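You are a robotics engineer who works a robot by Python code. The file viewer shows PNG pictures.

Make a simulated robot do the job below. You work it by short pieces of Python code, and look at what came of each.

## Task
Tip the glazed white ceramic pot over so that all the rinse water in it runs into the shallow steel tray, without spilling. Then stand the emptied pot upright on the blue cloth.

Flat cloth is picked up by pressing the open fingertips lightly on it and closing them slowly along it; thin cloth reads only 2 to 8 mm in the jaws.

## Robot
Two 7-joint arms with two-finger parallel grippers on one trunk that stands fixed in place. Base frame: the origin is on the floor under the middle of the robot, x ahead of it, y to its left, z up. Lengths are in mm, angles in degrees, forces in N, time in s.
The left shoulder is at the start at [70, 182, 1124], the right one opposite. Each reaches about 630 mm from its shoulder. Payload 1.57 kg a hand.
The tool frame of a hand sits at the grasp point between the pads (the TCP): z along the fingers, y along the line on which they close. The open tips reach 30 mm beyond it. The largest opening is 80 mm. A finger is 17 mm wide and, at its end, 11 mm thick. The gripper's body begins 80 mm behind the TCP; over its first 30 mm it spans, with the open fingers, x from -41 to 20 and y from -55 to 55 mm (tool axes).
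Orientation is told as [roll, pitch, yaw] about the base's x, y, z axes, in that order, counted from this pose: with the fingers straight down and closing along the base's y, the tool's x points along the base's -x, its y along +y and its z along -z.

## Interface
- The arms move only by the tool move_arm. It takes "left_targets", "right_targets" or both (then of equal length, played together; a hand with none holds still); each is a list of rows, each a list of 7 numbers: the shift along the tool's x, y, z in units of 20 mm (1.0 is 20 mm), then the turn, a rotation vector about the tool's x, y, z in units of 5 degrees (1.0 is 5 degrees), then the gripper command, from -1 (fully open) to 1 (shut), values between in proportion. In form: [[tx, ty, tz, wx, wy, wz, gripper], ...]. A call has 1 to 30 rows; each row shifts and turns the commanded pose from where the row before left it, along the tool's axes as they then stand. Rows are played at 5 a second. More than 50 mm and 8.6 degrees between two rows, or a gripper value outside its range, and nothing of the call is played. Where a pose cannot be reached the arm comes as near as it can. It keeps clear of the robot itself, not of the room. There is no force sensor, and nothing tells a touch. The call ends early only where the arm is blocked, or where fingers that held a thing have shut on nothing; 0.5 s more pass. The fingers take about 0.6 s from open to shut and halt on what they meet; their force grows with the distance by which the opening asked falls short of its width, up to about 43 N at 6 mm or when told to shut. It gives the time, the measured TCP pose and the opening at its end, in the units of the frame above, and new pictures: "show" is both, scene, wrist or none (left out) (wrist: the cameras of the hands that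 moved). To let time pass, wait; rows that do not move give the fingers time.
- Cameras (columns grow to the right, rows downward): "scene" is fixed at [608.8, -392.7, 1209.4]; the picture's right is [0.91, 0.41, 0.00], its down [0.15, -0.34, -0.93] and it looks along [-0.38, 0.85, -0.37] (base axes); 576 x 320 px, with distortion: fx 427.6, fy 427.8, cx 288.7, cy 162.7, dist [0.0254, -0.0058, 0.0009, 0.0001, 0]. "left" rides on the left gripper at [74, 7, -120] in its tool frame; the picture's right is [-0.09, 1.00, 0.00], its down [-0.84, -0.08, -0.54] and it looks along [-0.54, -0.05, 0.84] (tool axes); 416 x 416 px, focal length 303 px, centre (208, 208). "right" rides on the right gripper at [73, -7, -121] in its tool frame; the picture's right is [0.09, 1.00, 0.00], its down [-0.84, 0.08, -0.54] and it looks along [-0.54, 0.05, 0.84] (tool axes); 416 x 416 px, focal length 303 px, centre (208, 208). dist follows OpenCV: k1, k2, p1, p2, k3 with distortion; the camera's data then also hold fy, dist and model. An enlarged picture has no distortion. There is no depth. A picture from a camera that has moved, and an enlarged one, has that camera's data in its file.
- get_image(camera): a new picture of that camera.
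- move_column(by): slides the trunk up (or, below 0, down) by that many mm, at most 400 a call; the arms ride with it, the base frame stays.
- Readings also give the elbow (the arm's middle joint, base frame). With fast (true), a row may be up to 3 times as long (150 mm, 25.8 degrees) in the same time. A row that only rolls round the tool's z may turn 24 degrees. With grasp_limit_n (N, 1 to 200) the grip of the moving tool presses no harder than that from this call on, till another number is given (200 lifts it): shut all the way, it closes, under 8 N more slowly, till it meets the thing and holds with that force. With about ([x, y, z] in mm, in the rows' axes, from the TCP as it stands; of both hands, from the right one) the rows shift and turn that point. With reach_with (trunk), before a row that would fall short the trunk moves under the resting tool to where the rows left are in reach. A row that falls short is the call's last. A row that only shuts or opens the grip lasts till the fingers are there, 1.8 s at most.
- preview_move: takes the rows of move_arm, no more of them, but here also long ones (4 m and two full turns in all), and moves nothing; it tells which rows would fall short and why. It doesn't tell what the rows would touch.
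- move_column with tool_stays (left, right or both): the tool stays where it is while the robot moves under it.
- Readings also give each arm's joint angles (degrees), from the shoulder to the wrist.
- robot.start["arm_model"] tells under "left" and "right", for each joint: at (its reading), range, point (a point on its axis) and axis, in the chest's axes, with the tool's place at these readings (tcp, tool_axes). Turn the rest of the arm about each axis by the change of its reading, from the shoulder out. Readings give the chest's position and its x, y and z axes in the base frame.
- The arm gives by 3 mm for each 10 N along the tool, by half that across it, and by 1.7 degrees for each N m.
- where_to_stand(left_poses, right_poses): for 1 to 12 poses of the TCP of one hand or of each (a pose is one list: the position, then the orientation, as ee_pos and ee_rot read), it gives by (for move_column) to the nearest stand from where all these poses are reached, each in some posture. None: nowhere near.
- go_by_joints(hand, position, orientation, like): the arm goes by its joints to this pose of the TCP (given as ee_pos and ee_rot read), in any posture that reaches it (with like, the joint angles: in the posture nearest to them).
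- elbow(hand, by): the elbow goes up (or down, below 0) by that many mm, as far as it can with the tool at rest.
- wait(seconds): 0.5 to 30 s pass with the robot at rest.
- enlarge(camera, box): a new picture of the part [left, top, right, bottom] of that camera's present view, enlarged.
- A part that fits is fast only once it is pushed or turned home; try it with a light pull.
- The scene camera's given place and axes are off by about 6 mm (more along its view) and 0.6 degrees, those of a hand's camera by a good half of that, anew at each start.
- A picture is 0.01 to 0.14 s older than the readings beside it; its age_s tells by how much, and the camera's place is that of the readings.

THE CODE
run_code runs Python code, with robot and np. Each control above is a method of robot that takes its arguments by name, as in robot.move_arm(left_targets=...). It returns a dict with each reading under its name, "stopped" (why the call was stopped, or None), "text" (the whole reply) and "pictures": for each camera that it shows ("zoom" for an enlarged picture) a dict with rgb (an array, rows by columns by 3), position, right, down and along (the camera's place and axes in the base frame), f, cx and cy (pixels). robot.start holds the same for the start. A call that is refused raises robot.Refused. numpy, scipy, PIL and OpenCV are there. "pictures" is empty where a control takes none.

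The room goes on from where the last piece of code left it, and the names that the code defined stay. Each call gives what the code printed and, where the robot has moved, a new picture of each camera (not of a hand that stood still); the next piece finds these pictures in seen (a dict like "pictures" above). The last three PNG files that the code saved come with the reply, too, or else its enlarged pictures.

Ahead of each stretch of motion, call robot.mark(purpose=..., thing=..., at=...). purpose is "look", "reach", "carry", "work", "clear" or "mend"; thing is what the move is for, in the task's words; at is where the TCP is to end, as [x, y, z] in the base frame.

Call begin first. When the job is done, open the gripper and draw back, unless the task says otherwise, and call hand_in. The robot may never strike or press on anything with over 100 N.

Request:
begin()

```text
The code runs in /workdir/runs/start0.
t: 0.0
left_ee_pos: [237.8, 367.0, 1049.6]
left_ee_rot: [-0.1, 0.1, 0.1]
left_opening: 80.1
left_joint angles: [32.9, 114.8, -14.0, 108.6, 116.9, -102.2, 11.5]
left_elbow: [39.2, 384.1, 1207.8]
right_ee_pos: [276.2, 36.1, 1080.9]
right_ee_rot: [0.1, 0.1, 0.0]
right_opening: 80.2
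right_joint angles: [113.3, -1.5, -70.7, 84.5, -67.2, 109.1, -86.0]
right_elbow: [267.2, -155.7, 1217.9]
trunk travel left (down, up): [-761.0, 179.0]
chest position: [1.6, 2.5, 1124.4]
chest axes: [[1.0, 0.0004, -0.0017], [-0.0004, 1.0, -0.002], [0.0017, 0.002, 1.0]]
at 0 s; pictures: scene, right, left
```

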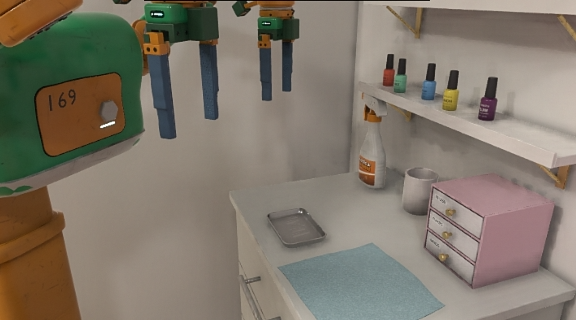

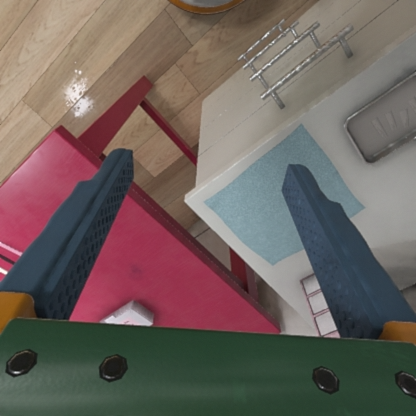

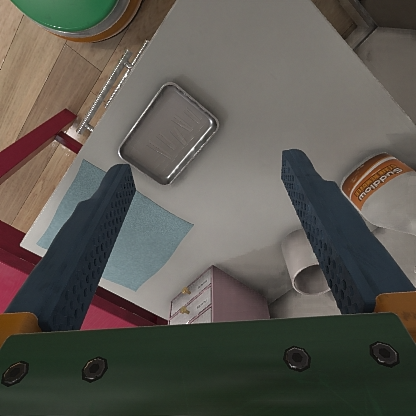

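```python
import json
s=robot.start
print(s.keys())
print(s['arm_model'])
for k,p in s['pictures'].items():
    print(k,{a:(b if a!='rgb' else b.shape) for a,b in p.items()})
from PIL import Image
r=robot.enlarge(camera='scene',box=[380,140,480,230])
print(r['text']); z=r['pictures']['zoom']; print({a:(b if a!='rgb' else b.shape) for a,b in z.items()})
Z_pot_s=z
r=robot.enlarge(camera='scene',box=[250,185,350,265]); Z_tray_s=r['pictures']['zoom']
r=robot.enlarge(camera='left',box=[255,210,365,320]); Z_pot_l=r['pictures']['zoom']
```

```text
dict_keys(['stopped', 'text', 't', 'left_ee_pos', 'left_ee_rot', 'left_opening', 'left_joint angles', 'left_elbow', 'right_ee_pos', 'right_ee_rot', 'right_opening', 'right_joint angles', 'right_elbow', 'trunk travel left (down, up)', 'chest position', 'chest axes', 'pictures', 'arm_model'])
{'left': {'at': [32.87, 114.79, -13.97, 108.56, 116.89, -102.24, 11.45], 'range': [[-66.0, 170.0], [-23.0, 147.0], [-147.0, 147.0], [2.0, 144.0], [-164.0, 164.0], [-115.0, 115.0], [-172.0, 172.0]], 'point': [[68.1, 127.5, 0.2], [68.1, 179.7, 0.3], [53.2, 239.2, 23.5], [39.2, 380.1, 85.2], [102.8, 387.6, 109.0], [234.0, 361.1, 138.3], [234.2, 361.2, 83.3]], 'axis': [[0.0, -1.0, -0.002], [0.839, -0.0011, 0.5441], [0.2282, -0.9071, -0.3537], [0.2768, 0.4087, -0.8697], [-0.9575, 0.1935, -0.2139], [-0.1973, -0.9803, -0.0034], [-0.0025, -0.003, 1.0]], 'slides': [False, False, False, False, False, False, False], 'tcp': [234.5, 361.7, -71.7], 'tool_axes': [[-1.0, -0.0013, -0.0025], [-0.0013, 1.0, 0.003], [0.0025, 0.003, -1.0]]}, 'right': {'at': [113.35, -1.55, -70.71, 84.52, -67.23, 109.09, -85.99], 'range': [[-66.0, 170.0], [-23.0, 147.0], [-147.0, 147.0], [2.0, 144.0], [-164.0, 164.0], [-115.0, 115.0], [-172.0, 172.0]], 'point': [[68.1, -132.1, -0.4], [68.1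, -184.3, -0.5], [128.2, -182.6, 25.6], [265.0, -157.5, 93.0], [281.4, -98.2, 122.6], [272.3, 30.8, 168.1], [272.4, 31.1, 113.1]], 'axis': [[0.0, -1.0, -0.002], [0.3979, 0.0019, -0.9174], [0.9171, 0.0262, 0.3978], [-0.3673, -0.3319, 0.8688], [-0.0666, 0.9411, 0.3314], [-0.9976, -0.0696, -0.0028], [0.0025, 0.0047, -1.0]], 'slides': [False, False, False, False, False, False, False], 'tcp': [272.8, 31.8, -41.9], 'tool_axes': [[-1.0, 0.0004, -0.0025], [0.0004, 1.0, 0.0047], [0.0025, 0.0047, -1.0]]}}
scene {'position': array([ 608.8, -392.7, 1209.4]), 'right': array([0.912 , 0.4101, 0.    ]), 'down': array([ 0.1533, -0.3409, -0.9275]), 'along': array([-0.3804,  0.8459, -0.3738]), 'f': 427.6, 'cx': 288.7, 'cy': 162.7, 'fy': 427.8, 'dist': array([ 0.0254, -0.0058,  0.0009,  0.0001,  0.    ]), 'model': 'radial', 'age_s': 0.068, 'rgb': (320, 576, 3)}
right {'position': array([ 203. ,   28.8, 1202.3]), 'right': array([-9.180e-02,  9.957e-01,  2.000e-04]), 'down': array([0.8374, 0.0771, 0.5412]), 'along': array([ 0.539 ,  0.0499, -0.8409]), 'f': 303.0, 'cx': 208.0, 'cy': 208.0, 'age_s': 0.025, 'rgb': (416, 416, 3)}
left {'position': array([ 165.2,  373.5, 1170.8]), 'right': array([ 0.0896,  0.996 , -0.001 ]), 'down': array([ 0.8379, -0.0749,  0.5405]), 'along': array([ 0.5383, -0.0493, -0.8413]), 'f': 303.0, 'cx': 208.0, 'cy': 208.0, 'age_s': 0.03, 'rgb': (416, 416, 3)}
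3.57 times; it has an f, cx and cy of its own
{'position': array([ 608.8, -392.7, 1209.4]), 'right': array([0.912 , 0.4101, 0.    ]), 'down': array([ 0.1533, -0.3409, -0.9275]), 'along': array([-0.3804,  0.8459, -0.3738]), 'f': 1524.6, 'cx': -213.9, 'cy': 80.7, 'age_s': 0.068, 'rgb': (320, 576, 3)}
at 0 s; pictures: 002_zoom.png, 003_zoom.png, 004_zoom.png
```

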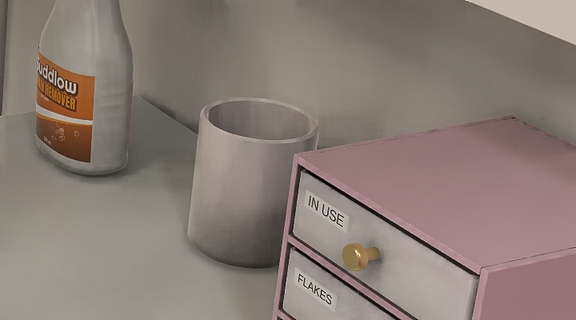

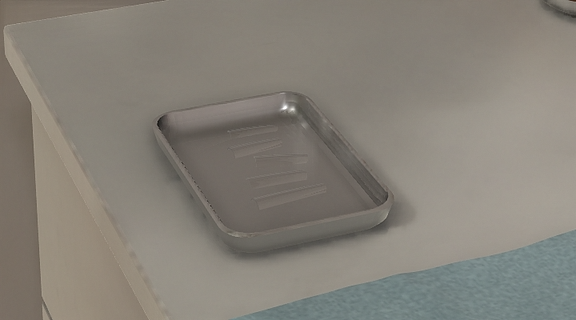

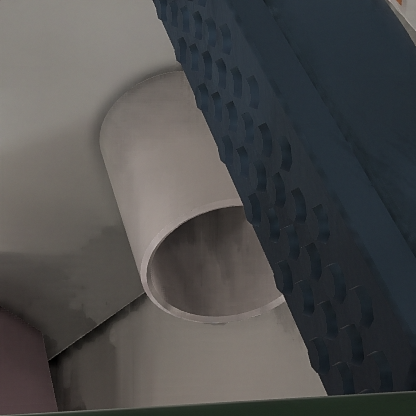

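```python
import cv2
from scipy.spatial.transform import Rotation as Rot
S0=s['pictures']['scene'];L0=s['pictures']['left'];R0=s['pictures']['right']
def ray(c,u,v):
    if 'dist' in c and c.get('dist') is not None:
        K=np.array([[c['f'],0,c['cx']],[0,c.get('fy',c['f']),c['cy']],[0,0,1]])
        x,y=cv2.undistortPoints(np.array([[[u,v]]],float),K,np.array(c['dist'],float))[0,0]
    else:
        x=(u-c['cx'])/c['f'];y=(v-c['cy'])/c['f']
    d=np.array(c['along'])+x*np.array(c['right'])+y*np.array(c['down'])
    return np.array(c['position'],float),d/np.linalg.norm(d)
def onz(c,u,v,z):
    o,d=ray(c,u,v);return o+d*(z-o[2])/d[2]
def tri(*obs):
    A=np.zeros((3,3));b=np.zeros(3);rs=[]
    for c,u,v in obs:
        o,d=ray(c,u,v);M=np.eye(3)-np.outer(d,d);A+=M;b+=M@o;rs.append((o,M))
    p=np.linalg.solve(A,b)
    return p.round(1),[round(float(np.linalg.norm(M@(p-o))),1) for o,M in rs]
def proj(c,P):
    P=np.atleast_2d(np.array(P,float))-np.array(c['position'])
    x=P@np.array(c['right']);y=P@np.array(c['down']);z=P@np.array(c['along'])
    x=x/z;y=y/z
    if c.get('dist') is not None:
        k1,k2,p1,p2,k3=c['dist'];r2=x*x+y*y;f=1+k1*r2+k2*r2**2+k3*r2**3
        x,y=x*f+2*p1*x*y+p2*(r2+2*x*x),y*f+p1*(r2+2*y*y)+2*p2*x*y
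    return np.stack([c['f']*x+c['cx'],c.get('fy',c['f'])*y+c['cy']],1)
def up(c,k,name):
    im=Image.fromarray(c['rgb']);im=im.resize((im.width*k,im.height*k),Image.LANCZOS);im.save(name)
up(S0,3,'s0.png');up(L0,3,'l0.png');up(R0,3,'r0.png')
```

```text
at 0 s; pictures: s0.png, l0.png, r0.png
```

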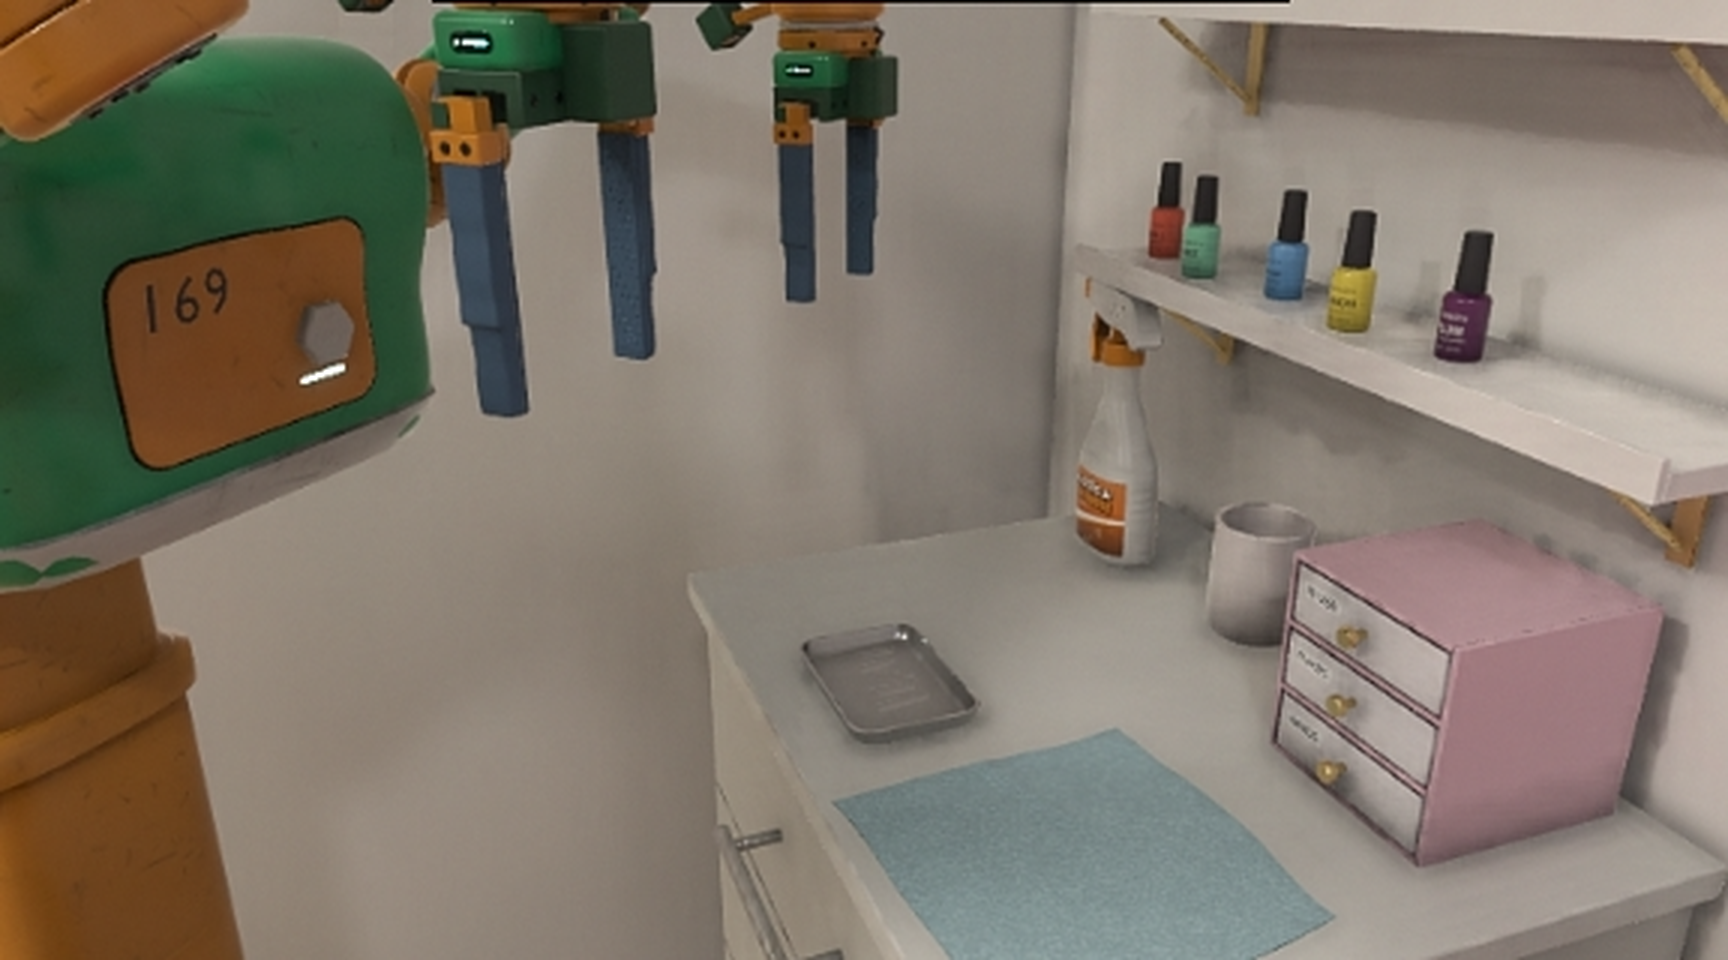

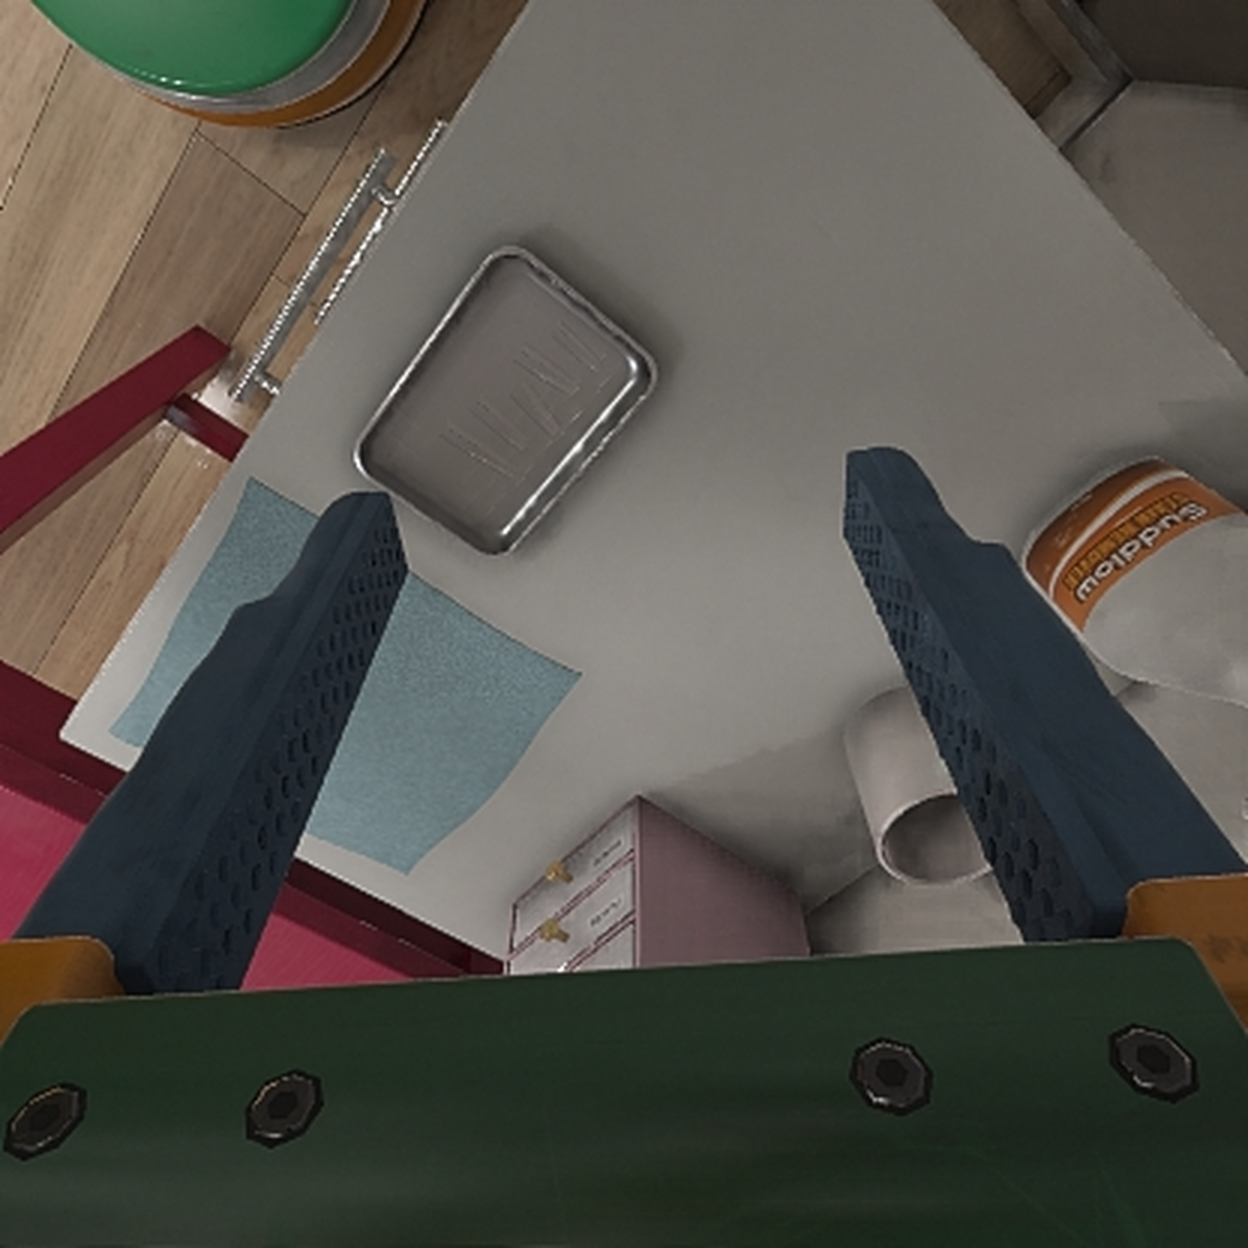

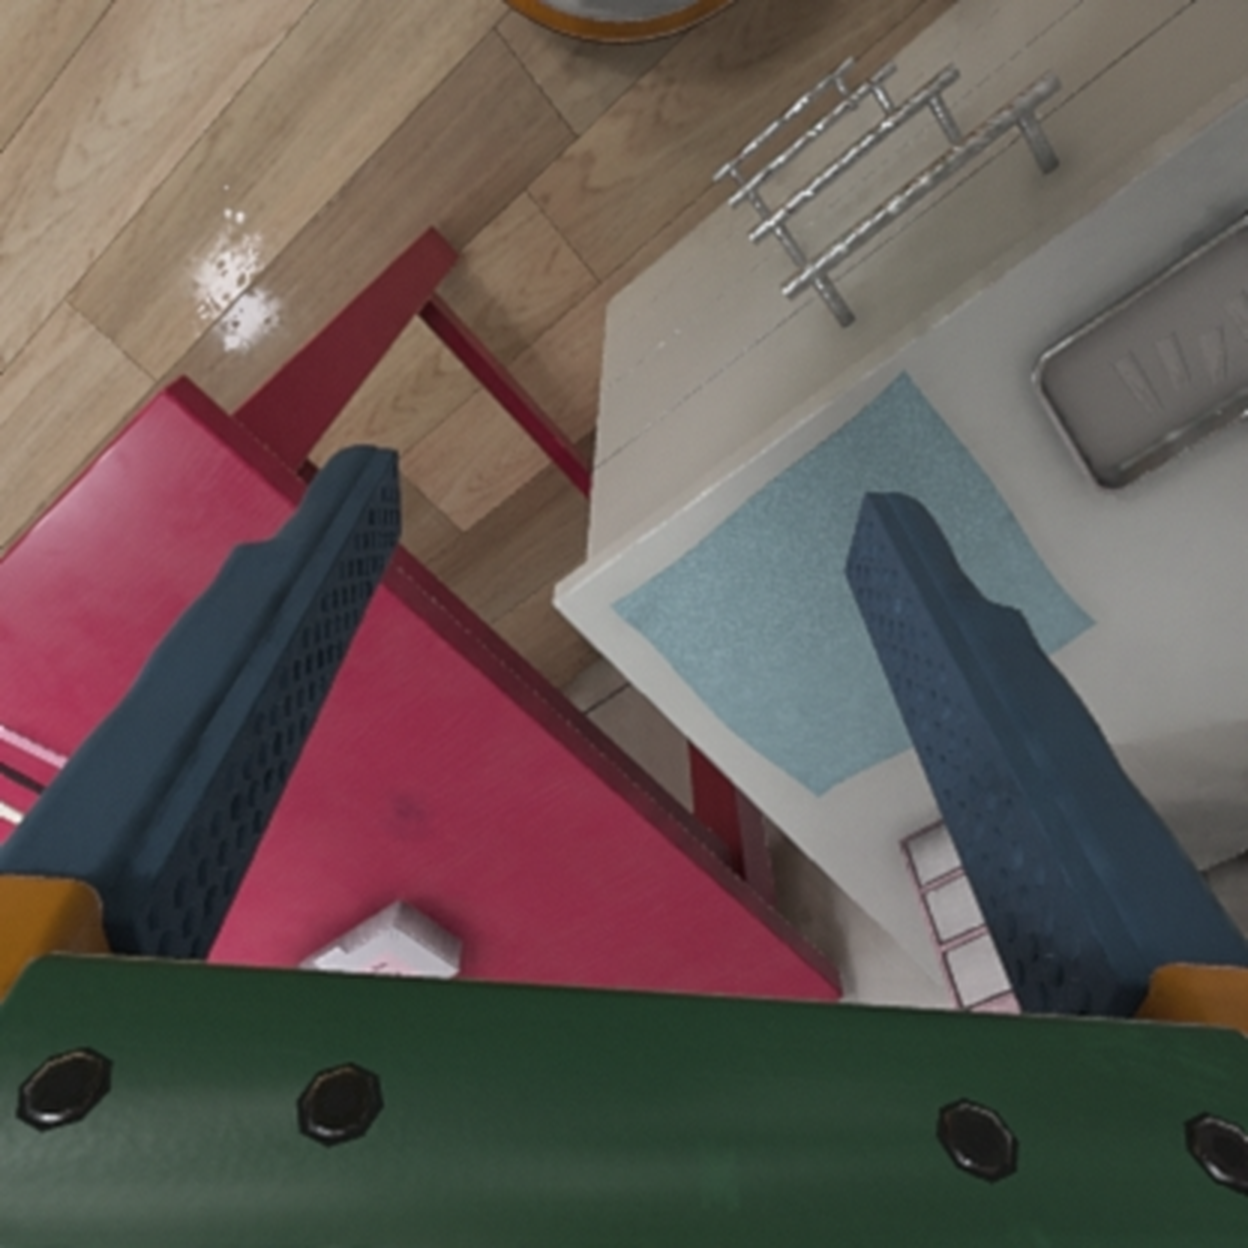

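```python
def q(c,u,v): return (c,u/3-0.5+0.5,v/3-0.5+0.5)
print('A',tri(q(S0,835,802),q(L0,251,477),q(R0,905,371)), tri(q(L0,251,477),q(R0,905,371)))
print('B',tri(q(S0,1117,728),q(L0,582,674),q(R0,1096,624)), tri(q(L0,582,674),q(R0,1096,624)))
print('C',tri(q(S0,1335,916),q(L0,409,874),q(R0,820,796)), tri(q(L0,409,874),q(R0,820,796)))
print('D',tri(q(L0,110,732),q(R0,613,605)))
print('table corner',tri(q(L0,61,737),q(R0,555,598)))
print('box bottom FL',tri(q(S0,1273,742),q(L0,638,796)))
print('box bottom FR',tri(q(S0,1419,864),q(L0,511,902),q(R0,902,841)))
print('pot rim c',tri((Z_pot_s,259,121),(Z_pot_l,220,261)))
print('finger tips scene', proj(S0,[[237.8,367-45,1019.6],[237.8,367+45,1019.6],[276.2,36.1-45,1050.9],[276.2,36.1+45,1050.9]])*3)
```

```text
A (array([329.5, 177.5, 756. ]), [3.0, 3.1, 3.1]) (array([325.9, 177.7, 763.2]), [0.0, 0.0])
B (array([462.9, 325.1, 756.3]), [2.1, 2.7, 3.7]) (array([457.7, 323.7, 763.9]), [1.3, 1.3])
C (array([609.5, 193.6, 758.9]), [1.7, 1.7, 2.7]) (array([604.3, 194.2, 764.5]), [0.3, 0.3])
D (array([472.8,  47.5, 763.3]), [0.5, 0.5])
table corner (array([475.2,  14.6, 759.2]), [1.9, 1.9])
box bottom FL (array([557.9, 346.7, 755.9]), [0.6, 0.6])
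box bottom FR (array([645.4, 256.7, 758.1]), [2.2, 3.4, 4.3])
pot rim c (array([521.6, 503.3, 838.7]), [0.5, 0.5])
finger tips scene [[794.99103137 292.43465805]
 [854.1084592  264.98937306]
 [498.62458278 400.48607126]
 [627.44117515 344.70935964]]
at 0 s; pictures: none, as the robot has not moved
```

```python
def zoom(cam,u,v,h=None):
    W,H=(576,320) if cam=='scene' else (416,416)
    w,hh=(96,54) if cam=='scene' else (70,70)
    if h: w,hh=(int(h*1.8),h) if cam=='scene' else (h,h)
    l=int(np.clip(u-w/2,0,W-w));t=int(np.clip(v-hh/2,0,H-hh))
    return robot.enlarge(camera=cam,box=[l,t,l+w,t+hh])['pictures']['zoom']
from PIL import ImageDraw
def sheet(cs,name,ncol=2,k=1):
    h,w=cs[0]['rgb'].shape[:2];n=len(cs);nr=(n+ncol-1)//ncol
    im=Image.new('RGB',(w*ncol*k,h*nr*k))
    for i,c in enumerate(cs):
        im.paste(Image.fromarray(c['rgb']).resize((w*k,h*k),Image.LANCZOS),((i%ncol)*w*k,(i//ncol)*h*k))
    im.save(name)
ZS=[zoom('scene',*p) for p in [(277,92),(190,125),(290,265),(372,245),(455,295),(245,195)]]
ZL=[zoom('left',*p) for p in [(84,159),(194,225),(136,291),(30,244),(200,280),(170,140)]]
ZR=[zoom('right',*p) for p in [(302,124),(365,208),(285,270),(198,202)]]
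sheet(ZS,'zs.png');sheet(ZL,'zl.png',3);sheet(ZR,'zr.png')
```

```text
at 0 s; pictures: zs.png, zl.png, zr.png
```

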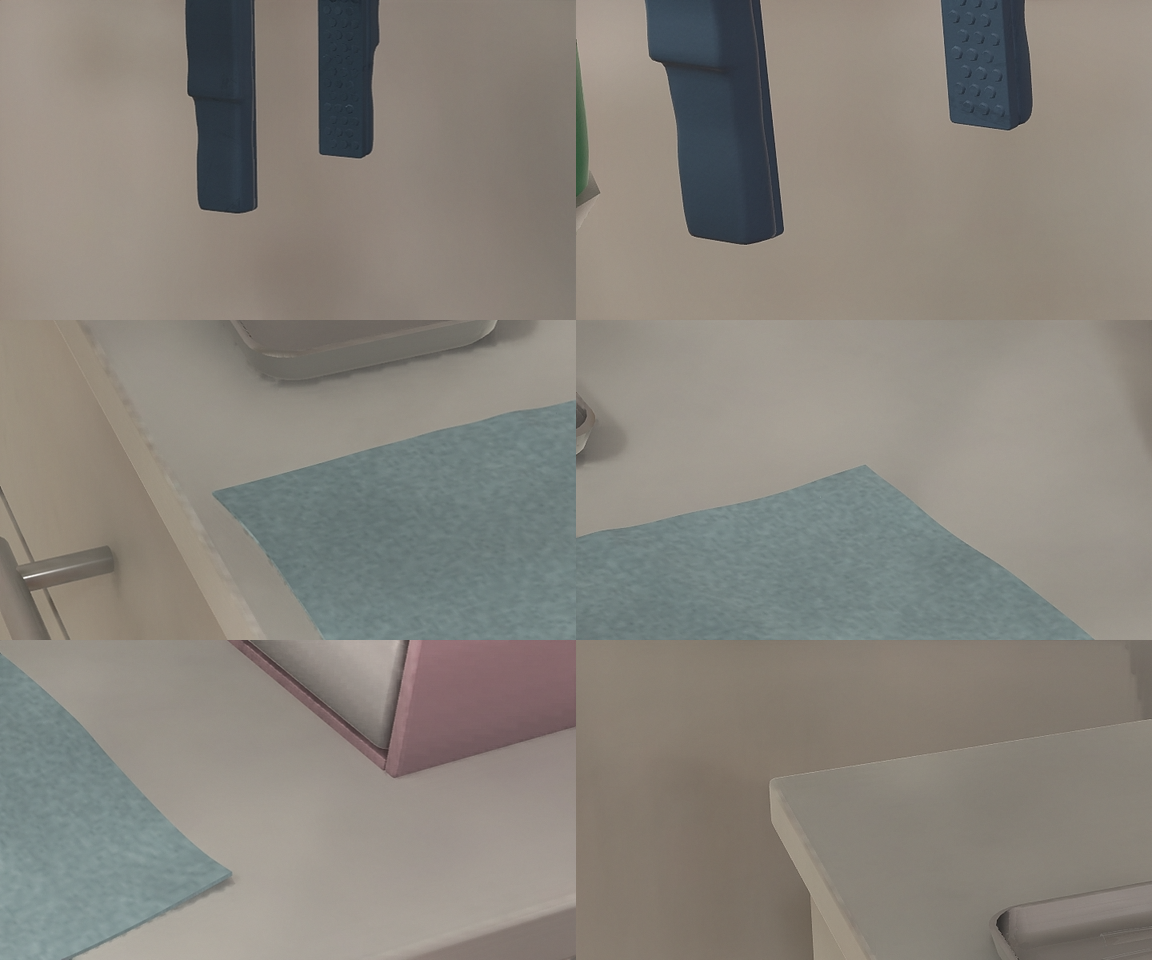

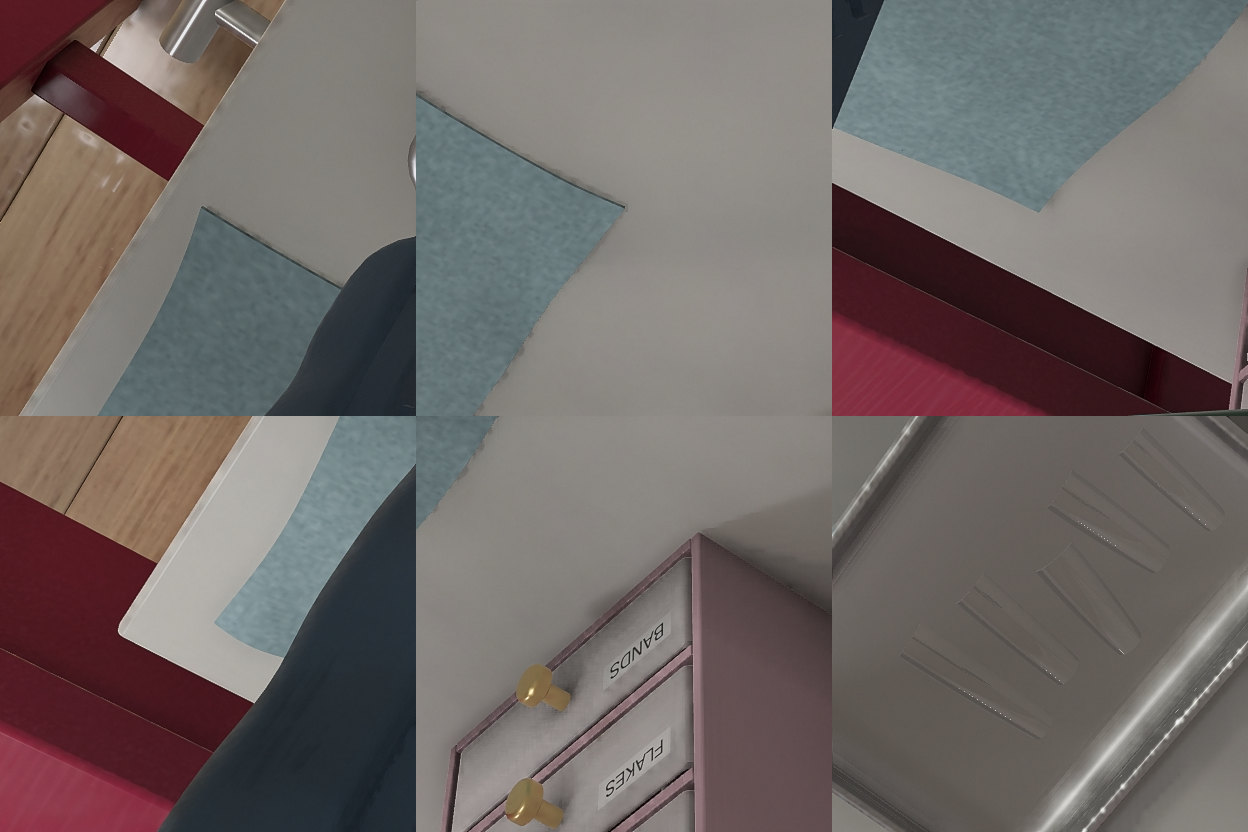

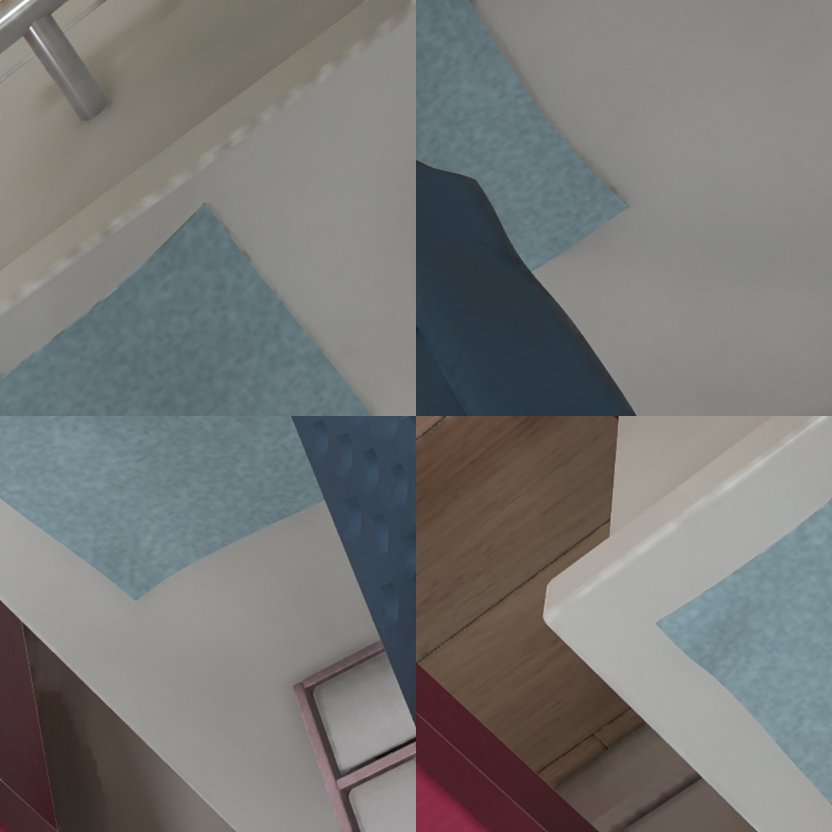

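```python
FL=[zoom('left',130,178),zoom('left',285,165),zoom('right',130,165),zoom('right',288,178)]
sheet(FL,'fl.png')
for c,pos in ((FL[0],s['left_ee_pos']),(FL[1],s['left_ee_pos']),(FL[2],s['right_ee_pos']),(FL[3],s['right_ee_pos'])):
    print(proj(c,[np.array(pos)+[a,b,-30] for b in (-40,40) for a in (-8,8)]).round(0).tolist())
```

```text
[[229.0, 122.0], [266.0, 275.0], [1113.0, 48.0], [1106.0, 208.0]]
[[-692.0, 199.0], [-655.0, 352.0], [192.0, 125.0], [185.0, 285.0]]
[[240.0, 129.0], [246.0, 289.0], [1120.0, 205.0], [1083.0, 357.0]]
[[-699.0, 52.0], [-693.0, 211.0], [181.0, 127.0], [144.0, 279.0]]
at 0 s; pictures: fl.png
```

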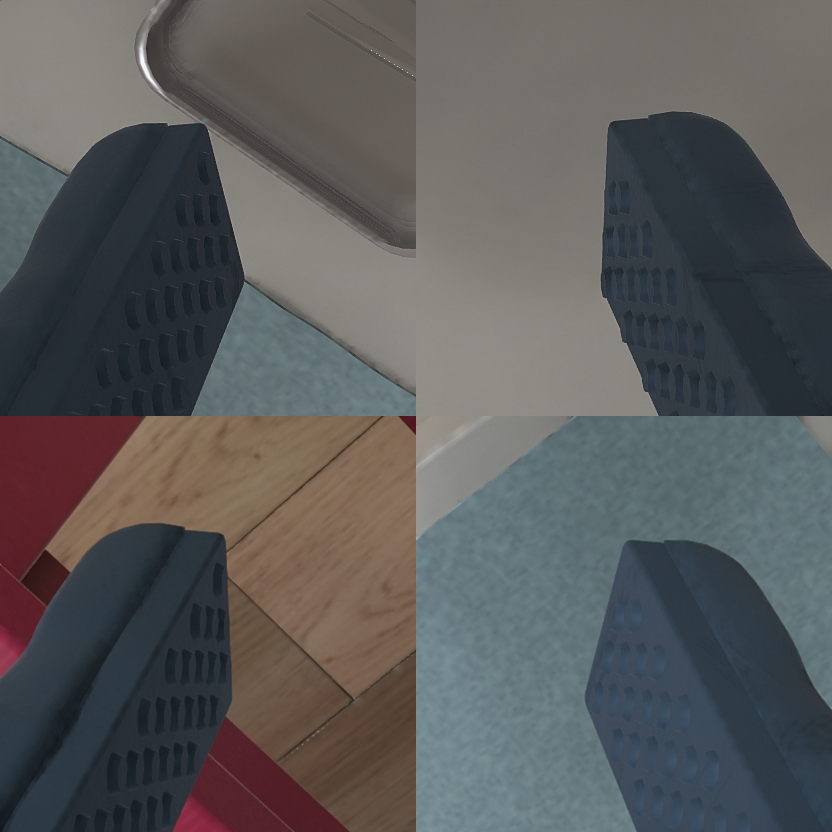

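```python
from scipy.optimize import least_squares
R00=np.diag([-1.,1,-1])
def Rtool(rot): return Rot.from_euler('xyz',rot,degrees=True).as_matrix()@R00
def rpy(R): return Rot.from_matrix(R@R00.T).as_euler('xyz',degrees=True)
def corr(c,p):
    M=np.stack([c['right'],c['down'],c['along']],1)
    M2=M@Rot.from_rotvec(np.radians(p[3:6])).as_matrix()
    d=dict(c);d['position']=np.array(c['position'])+M@p[:3];d['right'],d['down'],d['along']=M2.T
    return d
pl=np.array(s['left_ee_pos']);Rl=Rtool(s['left_ee_rot']);pr=np.array(s['right_ee_pos']);Rr=Rtool(s['right_ee_rot'])
known=[('s',ZS[0],pl+Rl@[0,41,30],(340,156.5)),('s',ZS[1],pr+Rr@[0,41,30],(405,126.5)),
('s',ZS[0],pl+Rl@[-8.3,-41,30],(257,208)),('s',ZS[1],pr+Rr@[-8.3,-41,30],(208,232)),
('l',FL[0],pl+Rl@[8.3,-41,30],(206,122)),('l',FL[0],pl+Rl@[-8.3,-41,30],(245,281)),('l',FL[1],pl+Rl@[8.3,41,30],(195,121)),('l',FL[1],pl+Rl@[-8.3,41,30],(186,285)),
('r',FL[2],pr+Rr@[8.3,-41,30],(225,117)),('r',FL[2],pr+Rr@[-8.3,-41,30],(232,286)),('r',FL[3],pr+Rr@[8.3,41,30],(210,124)),('r',FL[3],pr+Rr@[-8.3,41,30],(168,280))]
pts={'A':[('s',ZS[2],(213,173)),('l',ZL[0],(202,208)),('r',ZR[0],(206,203))],
'B':[('s',ZS[3],(289,145)),('l',ZL[1],(210,208)),('r',ZR[1],(214,207))],
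'C':[('s',ZS[4],(232,234)),('l',ZL[2],(208,212)),('r',ZR[2],(136,185))],
'D':[('l',ZL[3],(215,207)),('r',ZR[3],(240,207))],
'E':[('s',ZS[4],(395,137)),('l',ZL[4],(36,332)),('r',ZR[2],(294,270))]}
names=list(pts)
def res(x):
    P={'s':x[0:6],'l':x[6:12],'r':x[12:18]};out=[]
    out+=list(x[0:3]/[4,4,7])+list(x[3:6]/.4)+list(x[6:9]/2.5)+list(x[9:12]/.25)+list(x[12:15]/2.5)+list(x[15:18]/.25)
    for k,c,X,uv in known: out+=list((proj(corr(c,P[k]),X)[0]-uv)/(2.5 if k=='s' else 5))
    for i,n in enumerate(names):
        X=[x[19+2*i],x[20+2*i],x[18]+(0 if n=='E' else 1.2)]
        for k,c,uv in pts[n]: out+=list((proj(corr(c,P[k]),X)[0]-uv)/2)
    return np.array(out)
x0=np.r_[np.zeros(18),760,328,177,460,324,606,194,473,47,645,257]
f=least_squares(res,x0);x=f.x;print(x.round(2),f.cost);print(np.sqrt(np.diag(np.linalg.inv(f.jac.T@f.jac))).round(2))
CAL={'s':x[0:6],'l':x[6:12],'r':x[12:18]};ZT=x[18]
cS=lambda c:corr(c,CAL['s']);cL=lambda c:corr(c,CAL['l']);cR=lambda c:corr(c,CAL['r'])
cloth=x[19:27].reshape(4,2);print(cloth.mean(0))
PS=zoom('scene',420,191);PL=zoom('left',308,262,75);SH=[zoom('scene',385,100),zoom('scene',540,165),zoom('scene',540,275),zoom('scene',385,175)]
sheet([PS],'ps.png',1,2);sheet([PL],'pl.png',1,2);sheet(SH,'sh.png')
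```

```text
[ 2.6000e-01 -2.0600e+00 -2.6200e+00  2.1000e-01 -2.9000e-01  1.5000e-01
  8.0000e-01  8.0000e-02  3.0000e-01  8.0000e-02  0.0000e+00  1.3000e-01
 -1.9000e-01  3.6000e-01  3.6100e+00  1.7000e-01 -9.0000e-02 -1.2000e-01
  7.5844e+02  3.2632e+02  1.7643e+02  4.5937e+02  3.2437e+02  6.0728e+02
  1.9304e+02  4.7395e+02  4.5200e+01  6.4342e+02  2.5576e+02] 7.845546816343981
[2.09 1.3  3.08 0.11 0.15 0.12 0.54 0.46 0.78 0.11 0.15 0.13 0.51 0.49
 0.76 0.13 0.14 0.13 1.31 0.82 0.76 1.12 1.01 1.69 1.1  1.36 1.04 1.79
 1.21]
[466.73150809 184.75973669]
at 0 s; pictures: ps.png, pl.png, sh.png
```

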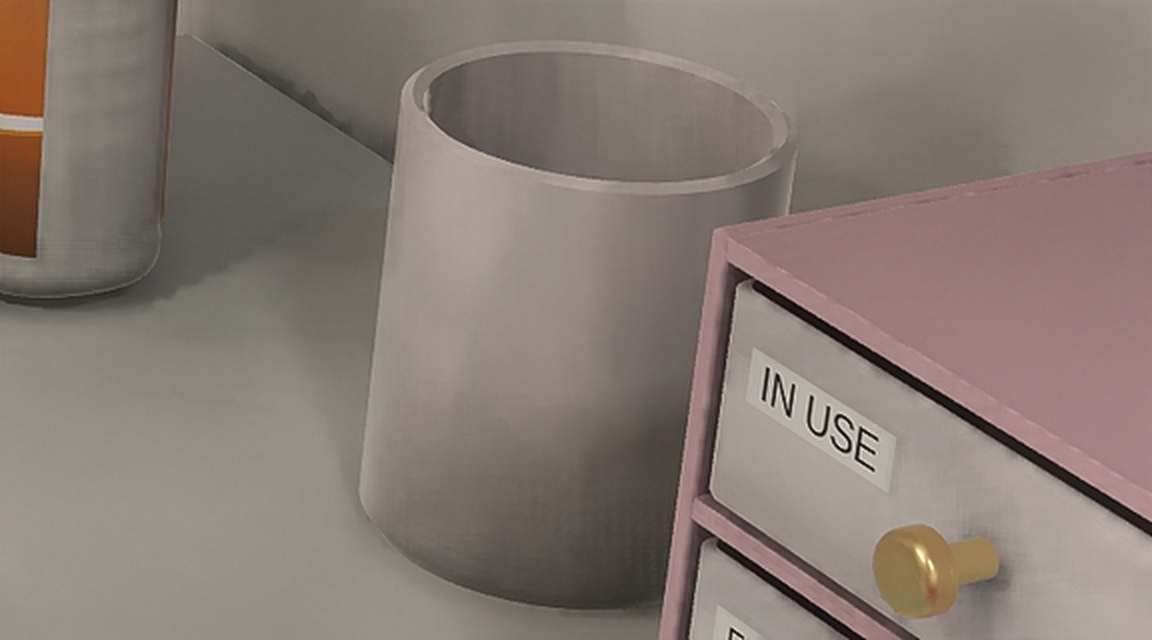

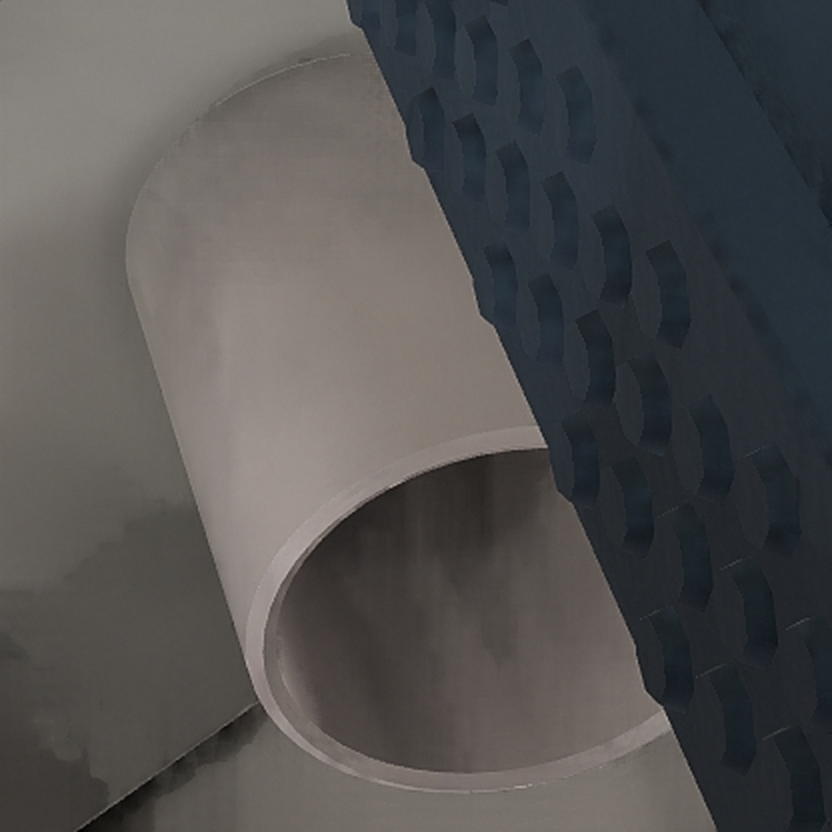

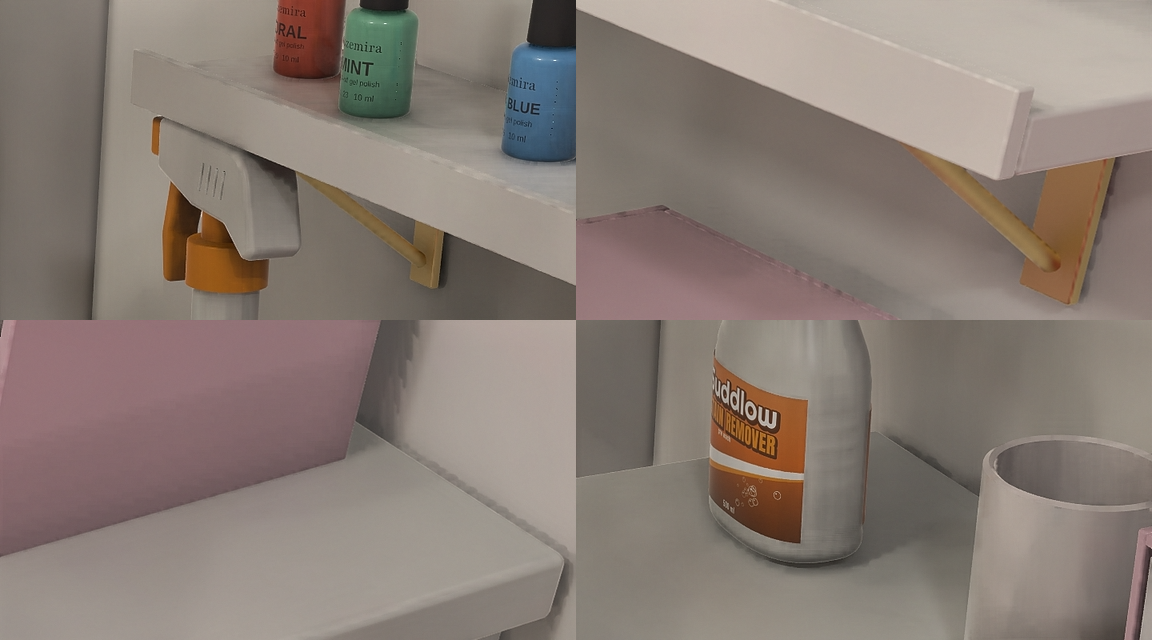

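```python
np.set_printoptions(suppress=True,precision=1,linewidth=160)
rimS=np.array([(401,96),(425,67),(480,47),(560,39),(650,48),(730,73),(785,108),(797,135)])/2
rimL=np.array([(246,660),(270,725),(330,768),(400,787),(480,793),(560,782),(630,756),(670,732)])/2
sideS=np.array([(395,150),(378,330),(362,480),(792,190)])/2
sideL=np.array([(135,300),(190,490),(235,630)])/2
def resp(x):
    out=[]
    for c,P in ((cS(PS),rimS),(cL(PL),rimL)):
        for u,v in P: out.append(np.linalg.norm(onz(c,u,v,x[2])[:2]-x[:2])-x[3])
    for c,P in ((cS(PS),sideS),(cL(PL),sideL)):
        for u,v in P:
            o,d=ray(c,u,v);n=np.array([-d[1],d[0]]);n/=np.linalg.norm(n);out.append(abs(n@(x[:2]-o[:2]))-x[3])
    return out
f=least_squares(resp,[521,503,840,35]);print('pot',f.x,np.array(f.fun));POT=f.x
for c,P in ((cS(PS),np.array([(470,590),(560,607),(630,607)])/2),(cL(PL),np.array([(220,103),(300,62),(350,54)])/2)):
    print([np.linalg.norm(onz(c,u,v,ZT)[:2]-POT[:2]).round(1) for u,v in P])
T1=onz(cS(ZS[5]),196,140,ZT);T2=onz(cS(SH[3]),302,112,ZT);T3=onz(cS(SH[2]),564,236,ZT);T4=onz(cL(ZL[3]),119,216,ZT)
print('table',T1,T2,T3,T4)
ud=(T2-T1)/np.linalg.norm(T2-T1);print(np.degrees(np.arctan2(ud[1],ud[0])),np.degrees(np.arctan2(*(T3-T4)[1::-1])),np.degrees(np.arctan2(*(T2-T3)[1::-1])))
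print('box',onz(cL(ZL[4]),282,117,ZT),onz(cS(ZS[4]),395,137,ZT),onz(cS(SH[2]),346,138,ZT))
def onplane(c,u,v,p,n):
    o,d=ray(c,u,v);return o+d*((np.array(p)-o)@n)/(d@n)
print('box top',onplane(cS(PS),714/2,230/2,onz(cL(ZL[4]),282,117,ZT),ud))
print('bottle base',[onz(cS(SH[3]),u,v,ZT) for u,v in [(136,200),(170,232),(230,247),(283,232)]],[onz(cL(L0),u/3,v/3,ZT) for u,v in [(1025,545),(1080,480),(1150,455)]])
# wall plane a few mm behind the table
for gap in (0,10,20):
    w=T3+ud*gap
    b=onplane(cS(SH[1]),1080-576,303,w,ud);bt=onplane(cS(SH[1]),1117-576,158,w,ud);b2=onplane(cS(SH[0]),438,287,w,ud)
    print(gap,'bracket',b,bt,b2)
for dep in (60,70,80,90,100):
    w=T3-ud*dep
    print(dep,onplane(cS(SH[1]),1003-576,179,w,ud),onplane(cS(SH[1]),1020-576,92,w,ud),onplane(cS(SH[0]),132,103,w,ud),onplane(cS(SH[0]),133,50,w,ud))
TL=robot.enlarge(camera='left',box=[108,72,232,196])['pictures']['zoom'];TS=zoom('scene',297,228)
sheet([TL],'tl.png',1,2);sheet([TS],'ts.png',1,2)
```

```text
pot [517.2 505.2 844.2  34.8] [ 0.2 -0.8 -0.7  0.6  1.1  0.3  0.1  0.   0.3  0.6 -0.1 -0.9 -0.7 -0.3 -0.2 -0.3  0.2 -0.1 -0.1  0.4 -0.3  0.4  0.2]
[np.float64(32.8), np.float64(32.2), np.float64(32.2)]
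[np.float64(32.4), np.float64(32.9), np.float64(32.6)]
table [ 83.7 408.4 758.4] [401.5 723.4 758.4] [794.3 327.1 758.4] [475.7  14.9 758.4]
44.73964491398311 44.41224009805262 134.74659275530527
box [552.2 347.1 758.4] [643.7 255.3 758.4] [742.5 353.4 758.4]
box top [552.3 347.  892.8]
bottle base [array([357.8, 594. , 758.4]), array([379.8, 567.9, 758.4]), array([406.5, 563.6, 758.4]), array([423.3, 587.2, 758.4])] [array([399.5, 558.3, 758.4]), array([365.6, 579.9, 758.4]), array([355.4, 611.1, 758.4])]
0 bracket [754.  367.7 911.4] [754.  367.8 954.3] [459.  665.5 911.7]
10 bracket [756.3 379.7 906.6] [756.2 379.7 950.3] [456.6 682.1 907. ]
20 bracket [758.5 391.6 901.9] [758.5 391.6 946.2] [454.2 698.7 902.3]
60 [721.1 315.7 962.4] [720.4 316.5 985.7] [303.8 736.9 962.3] [302.5 738.2 986.4]
70 [719.1 303.5 966.7] [718.4 304.2 989.6] [309.1 717.3 966.7] [307.8 718.6 990.3]
80 [717.2 291.2 971. ] [716.5 291.9 993.5] [314.3 697.8 971. ] [313.1 699.  994.2]
90 [715.3 278.9 975.3] [714.6 279.6 997.5] [319.6 678.2 975.3] [318.4 679.5 998.1]
100 [713.4 266.7 979.6] [ 712.7  267.4 1001.4] [324.9 658.7 979.6] [ 323.7  659.9 1002. ]
at 0 s; pictures: tl.png, ts.png
```

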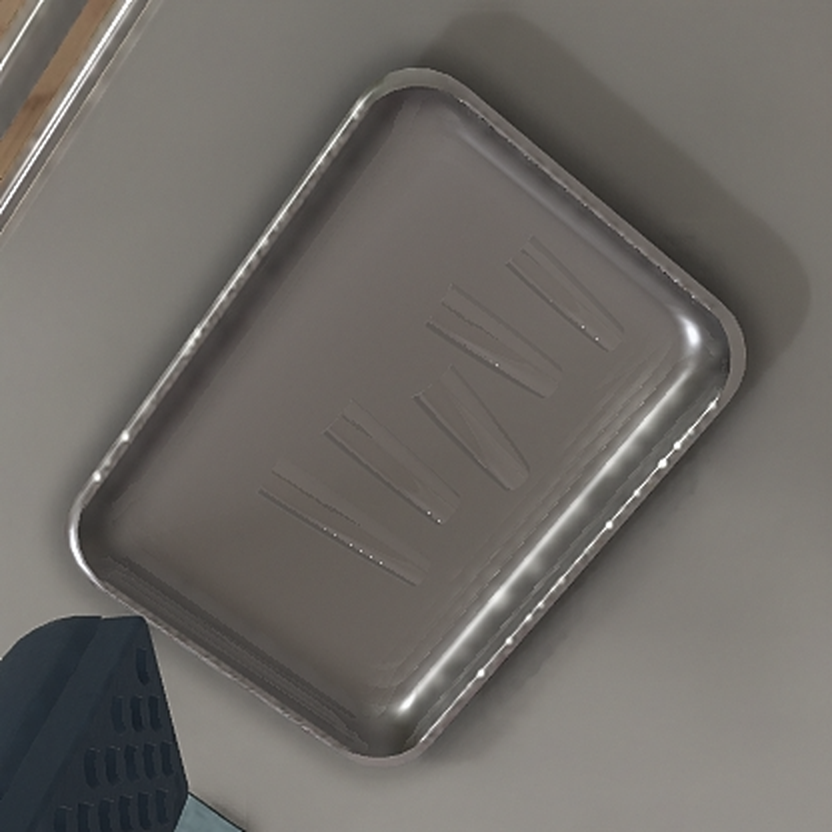

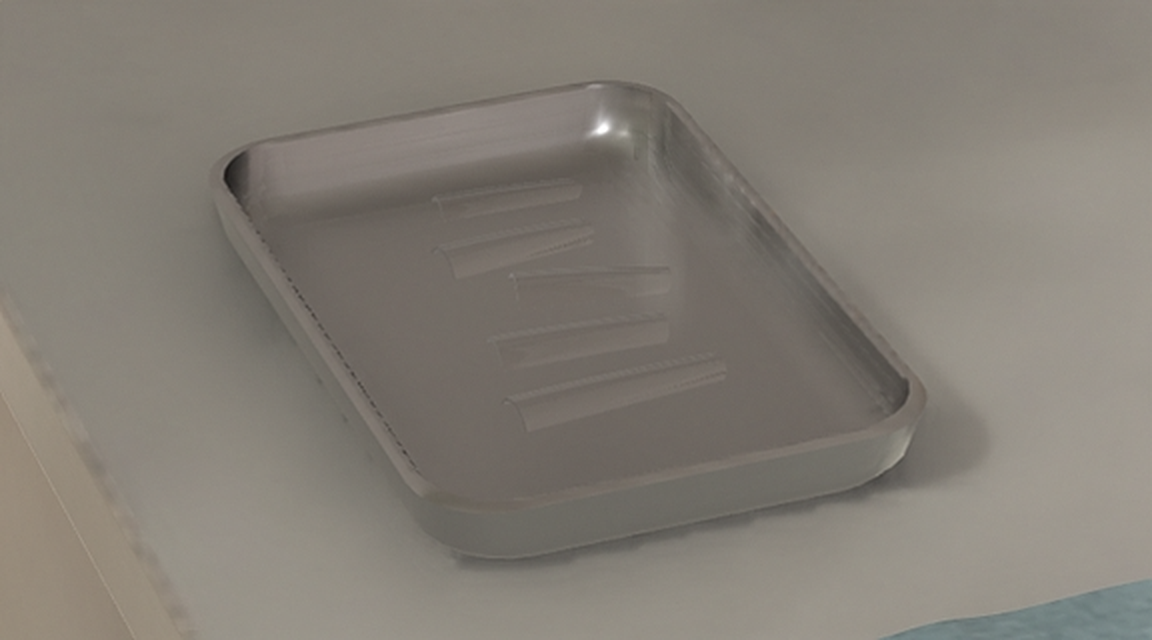

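```python
tL=np.array([(420,68),(480,97),(600,196),(720,297),(746,355),(722,412),(600,552),(440,738),(380,766),(320,743),(200,662),(100,593),(69,535),(90,477),(200,320),(355,105)])/2
tS=np.array([(209,180),(250,140),(400,112),(600,80),(675,100),(780,220),(910,368),(926,400),(400,472),(300,315),(230,212)])/2
def sdf(p,x):
    a=np.radians(x[3]);d=p[:2]-x[:2];l=np.abs([d@[np.cos(a),np.sin(a)],d@[-np.sin(a),np.cos(a)]])-(x[4:6]-x[6])
    return np.linalg.norm(np.maximum(l,0))+min(l.max(),0)-x[6]
f=least_squares(lambda x:[sdf(onz(c,u,v,x[2]),x) for c,P in ((cL(TL),tL),(cS(TS),tS)) for u,v in P],[300,300,775,135,65,45,15])
TRAY=f.x;print(TRAY,f.fun)
AM=s['arm_model']['left'];CH=np.array(s['chest position']);CA=np.array(s['chest axes']).T
print(CA)
def fk(qd,dz=0,full=False,AM=AM):
    R=np.eye(3);t=np.zeros(3);ps=[]
    for i in range(7):
        p=np.array(AM['point'][i]);a=np.array(AM['axis'][i]);a=a/np.linalg.norm(a)
        ps.append(CH+[0,0,dz]+CA@(R@p+t))
        th=np.radians(qd[i]-AM['at'][i]);K=np.array([[0,-a[2],a[1]],[a[2],0,-a[0]],[-a[1],a[0],0]])
        Ri=np.eye(3)+np.sin(th)*K+(1-np.cos(th))*K@K
        t=R@(p-Ri@p)+t;R=R@Ri
    P=CH+[0,0,dz]+CA@(R@np.array(AM['tcp'])+t);RR=CA@R@np.array(AM['tool_axes']).T
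    return (P,RR,np.array(ps)) if full else (P,RR)
print(fk(AM['at'],full=True))
print(fk([0,0,0,0,0,0,0],full=True))
print(fk([0,0,0,90,0,0,0],full=True))
```

```text
[303.8 306.  772.1 135.   65.6  45.   15.4] [ 0.2 -0.4 -0.1  0.   0.1  0.2  0.2  0.4 -0.3 -0.1  0.2  0.1 -0.4  0.3  0.5  0.1  0.   0.4  0.3 -0.3 -0.3 -0.4 -0.3  0.6  0.2 -0.6 -0.4]
[[ 1. -0.  0.]
 [ 0.  1.  0.]
 [-0. -0.  1.]]
(array([ 235.8,  364.2, 1051.6]), array([[-1., -0.,  0.],
       [-0.,  1.,  0.],
       [-0.,  0., -1.]]), array([[  69.6,  130. , 1124.2],
       [  69.6,  182.2, 1124.2],
       [  54.7,  241.8, 1147.3],
       [  40.8,  382.8, 1208.8],
       [ 104.4,  390.4, 1232.5],
       [ 235.7,  364. , 1261.6],
       [ 235.8,  364. , 1206.6]]))
(array([ 69.6, 182.3, 494.3]), array([[-1., -0., -0.],
       [-0.,  1.,  0.],
       [ 0.,  0., -1.]]), array([[  69.6,  130. , 1124.2],
       [  69.6,  182.2, 1124.2],
       [  69.7,  182.2, 1058.6],
       [  92. ,  182.2,  905.8],
       [  69.6,  182.2,  841.3],
       [  69.6,  182.2,  704.3],
       [  69.7,  182.2,  649.3]]))
(array([503.6, 182.4, 883.4]), array([[-0., -0.,  1.],
       [-0.,  1.,  0.],
       [-1., -0., -0.]]), array([[  69.6,  130. , 1124.2],
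       [  69.6,  182.2, 1124.2],
       [  69.7,  182.2, 1058.6],
       [  92. ,  182.2,  905.8],
       [ 156.6,  182.2,  883.4],
       [ 293.6,  182.3,  883.4],
       [ 348.6,  182.3,  883.5]]))
at 0 s; pictures: none, as the robot has not moved
```

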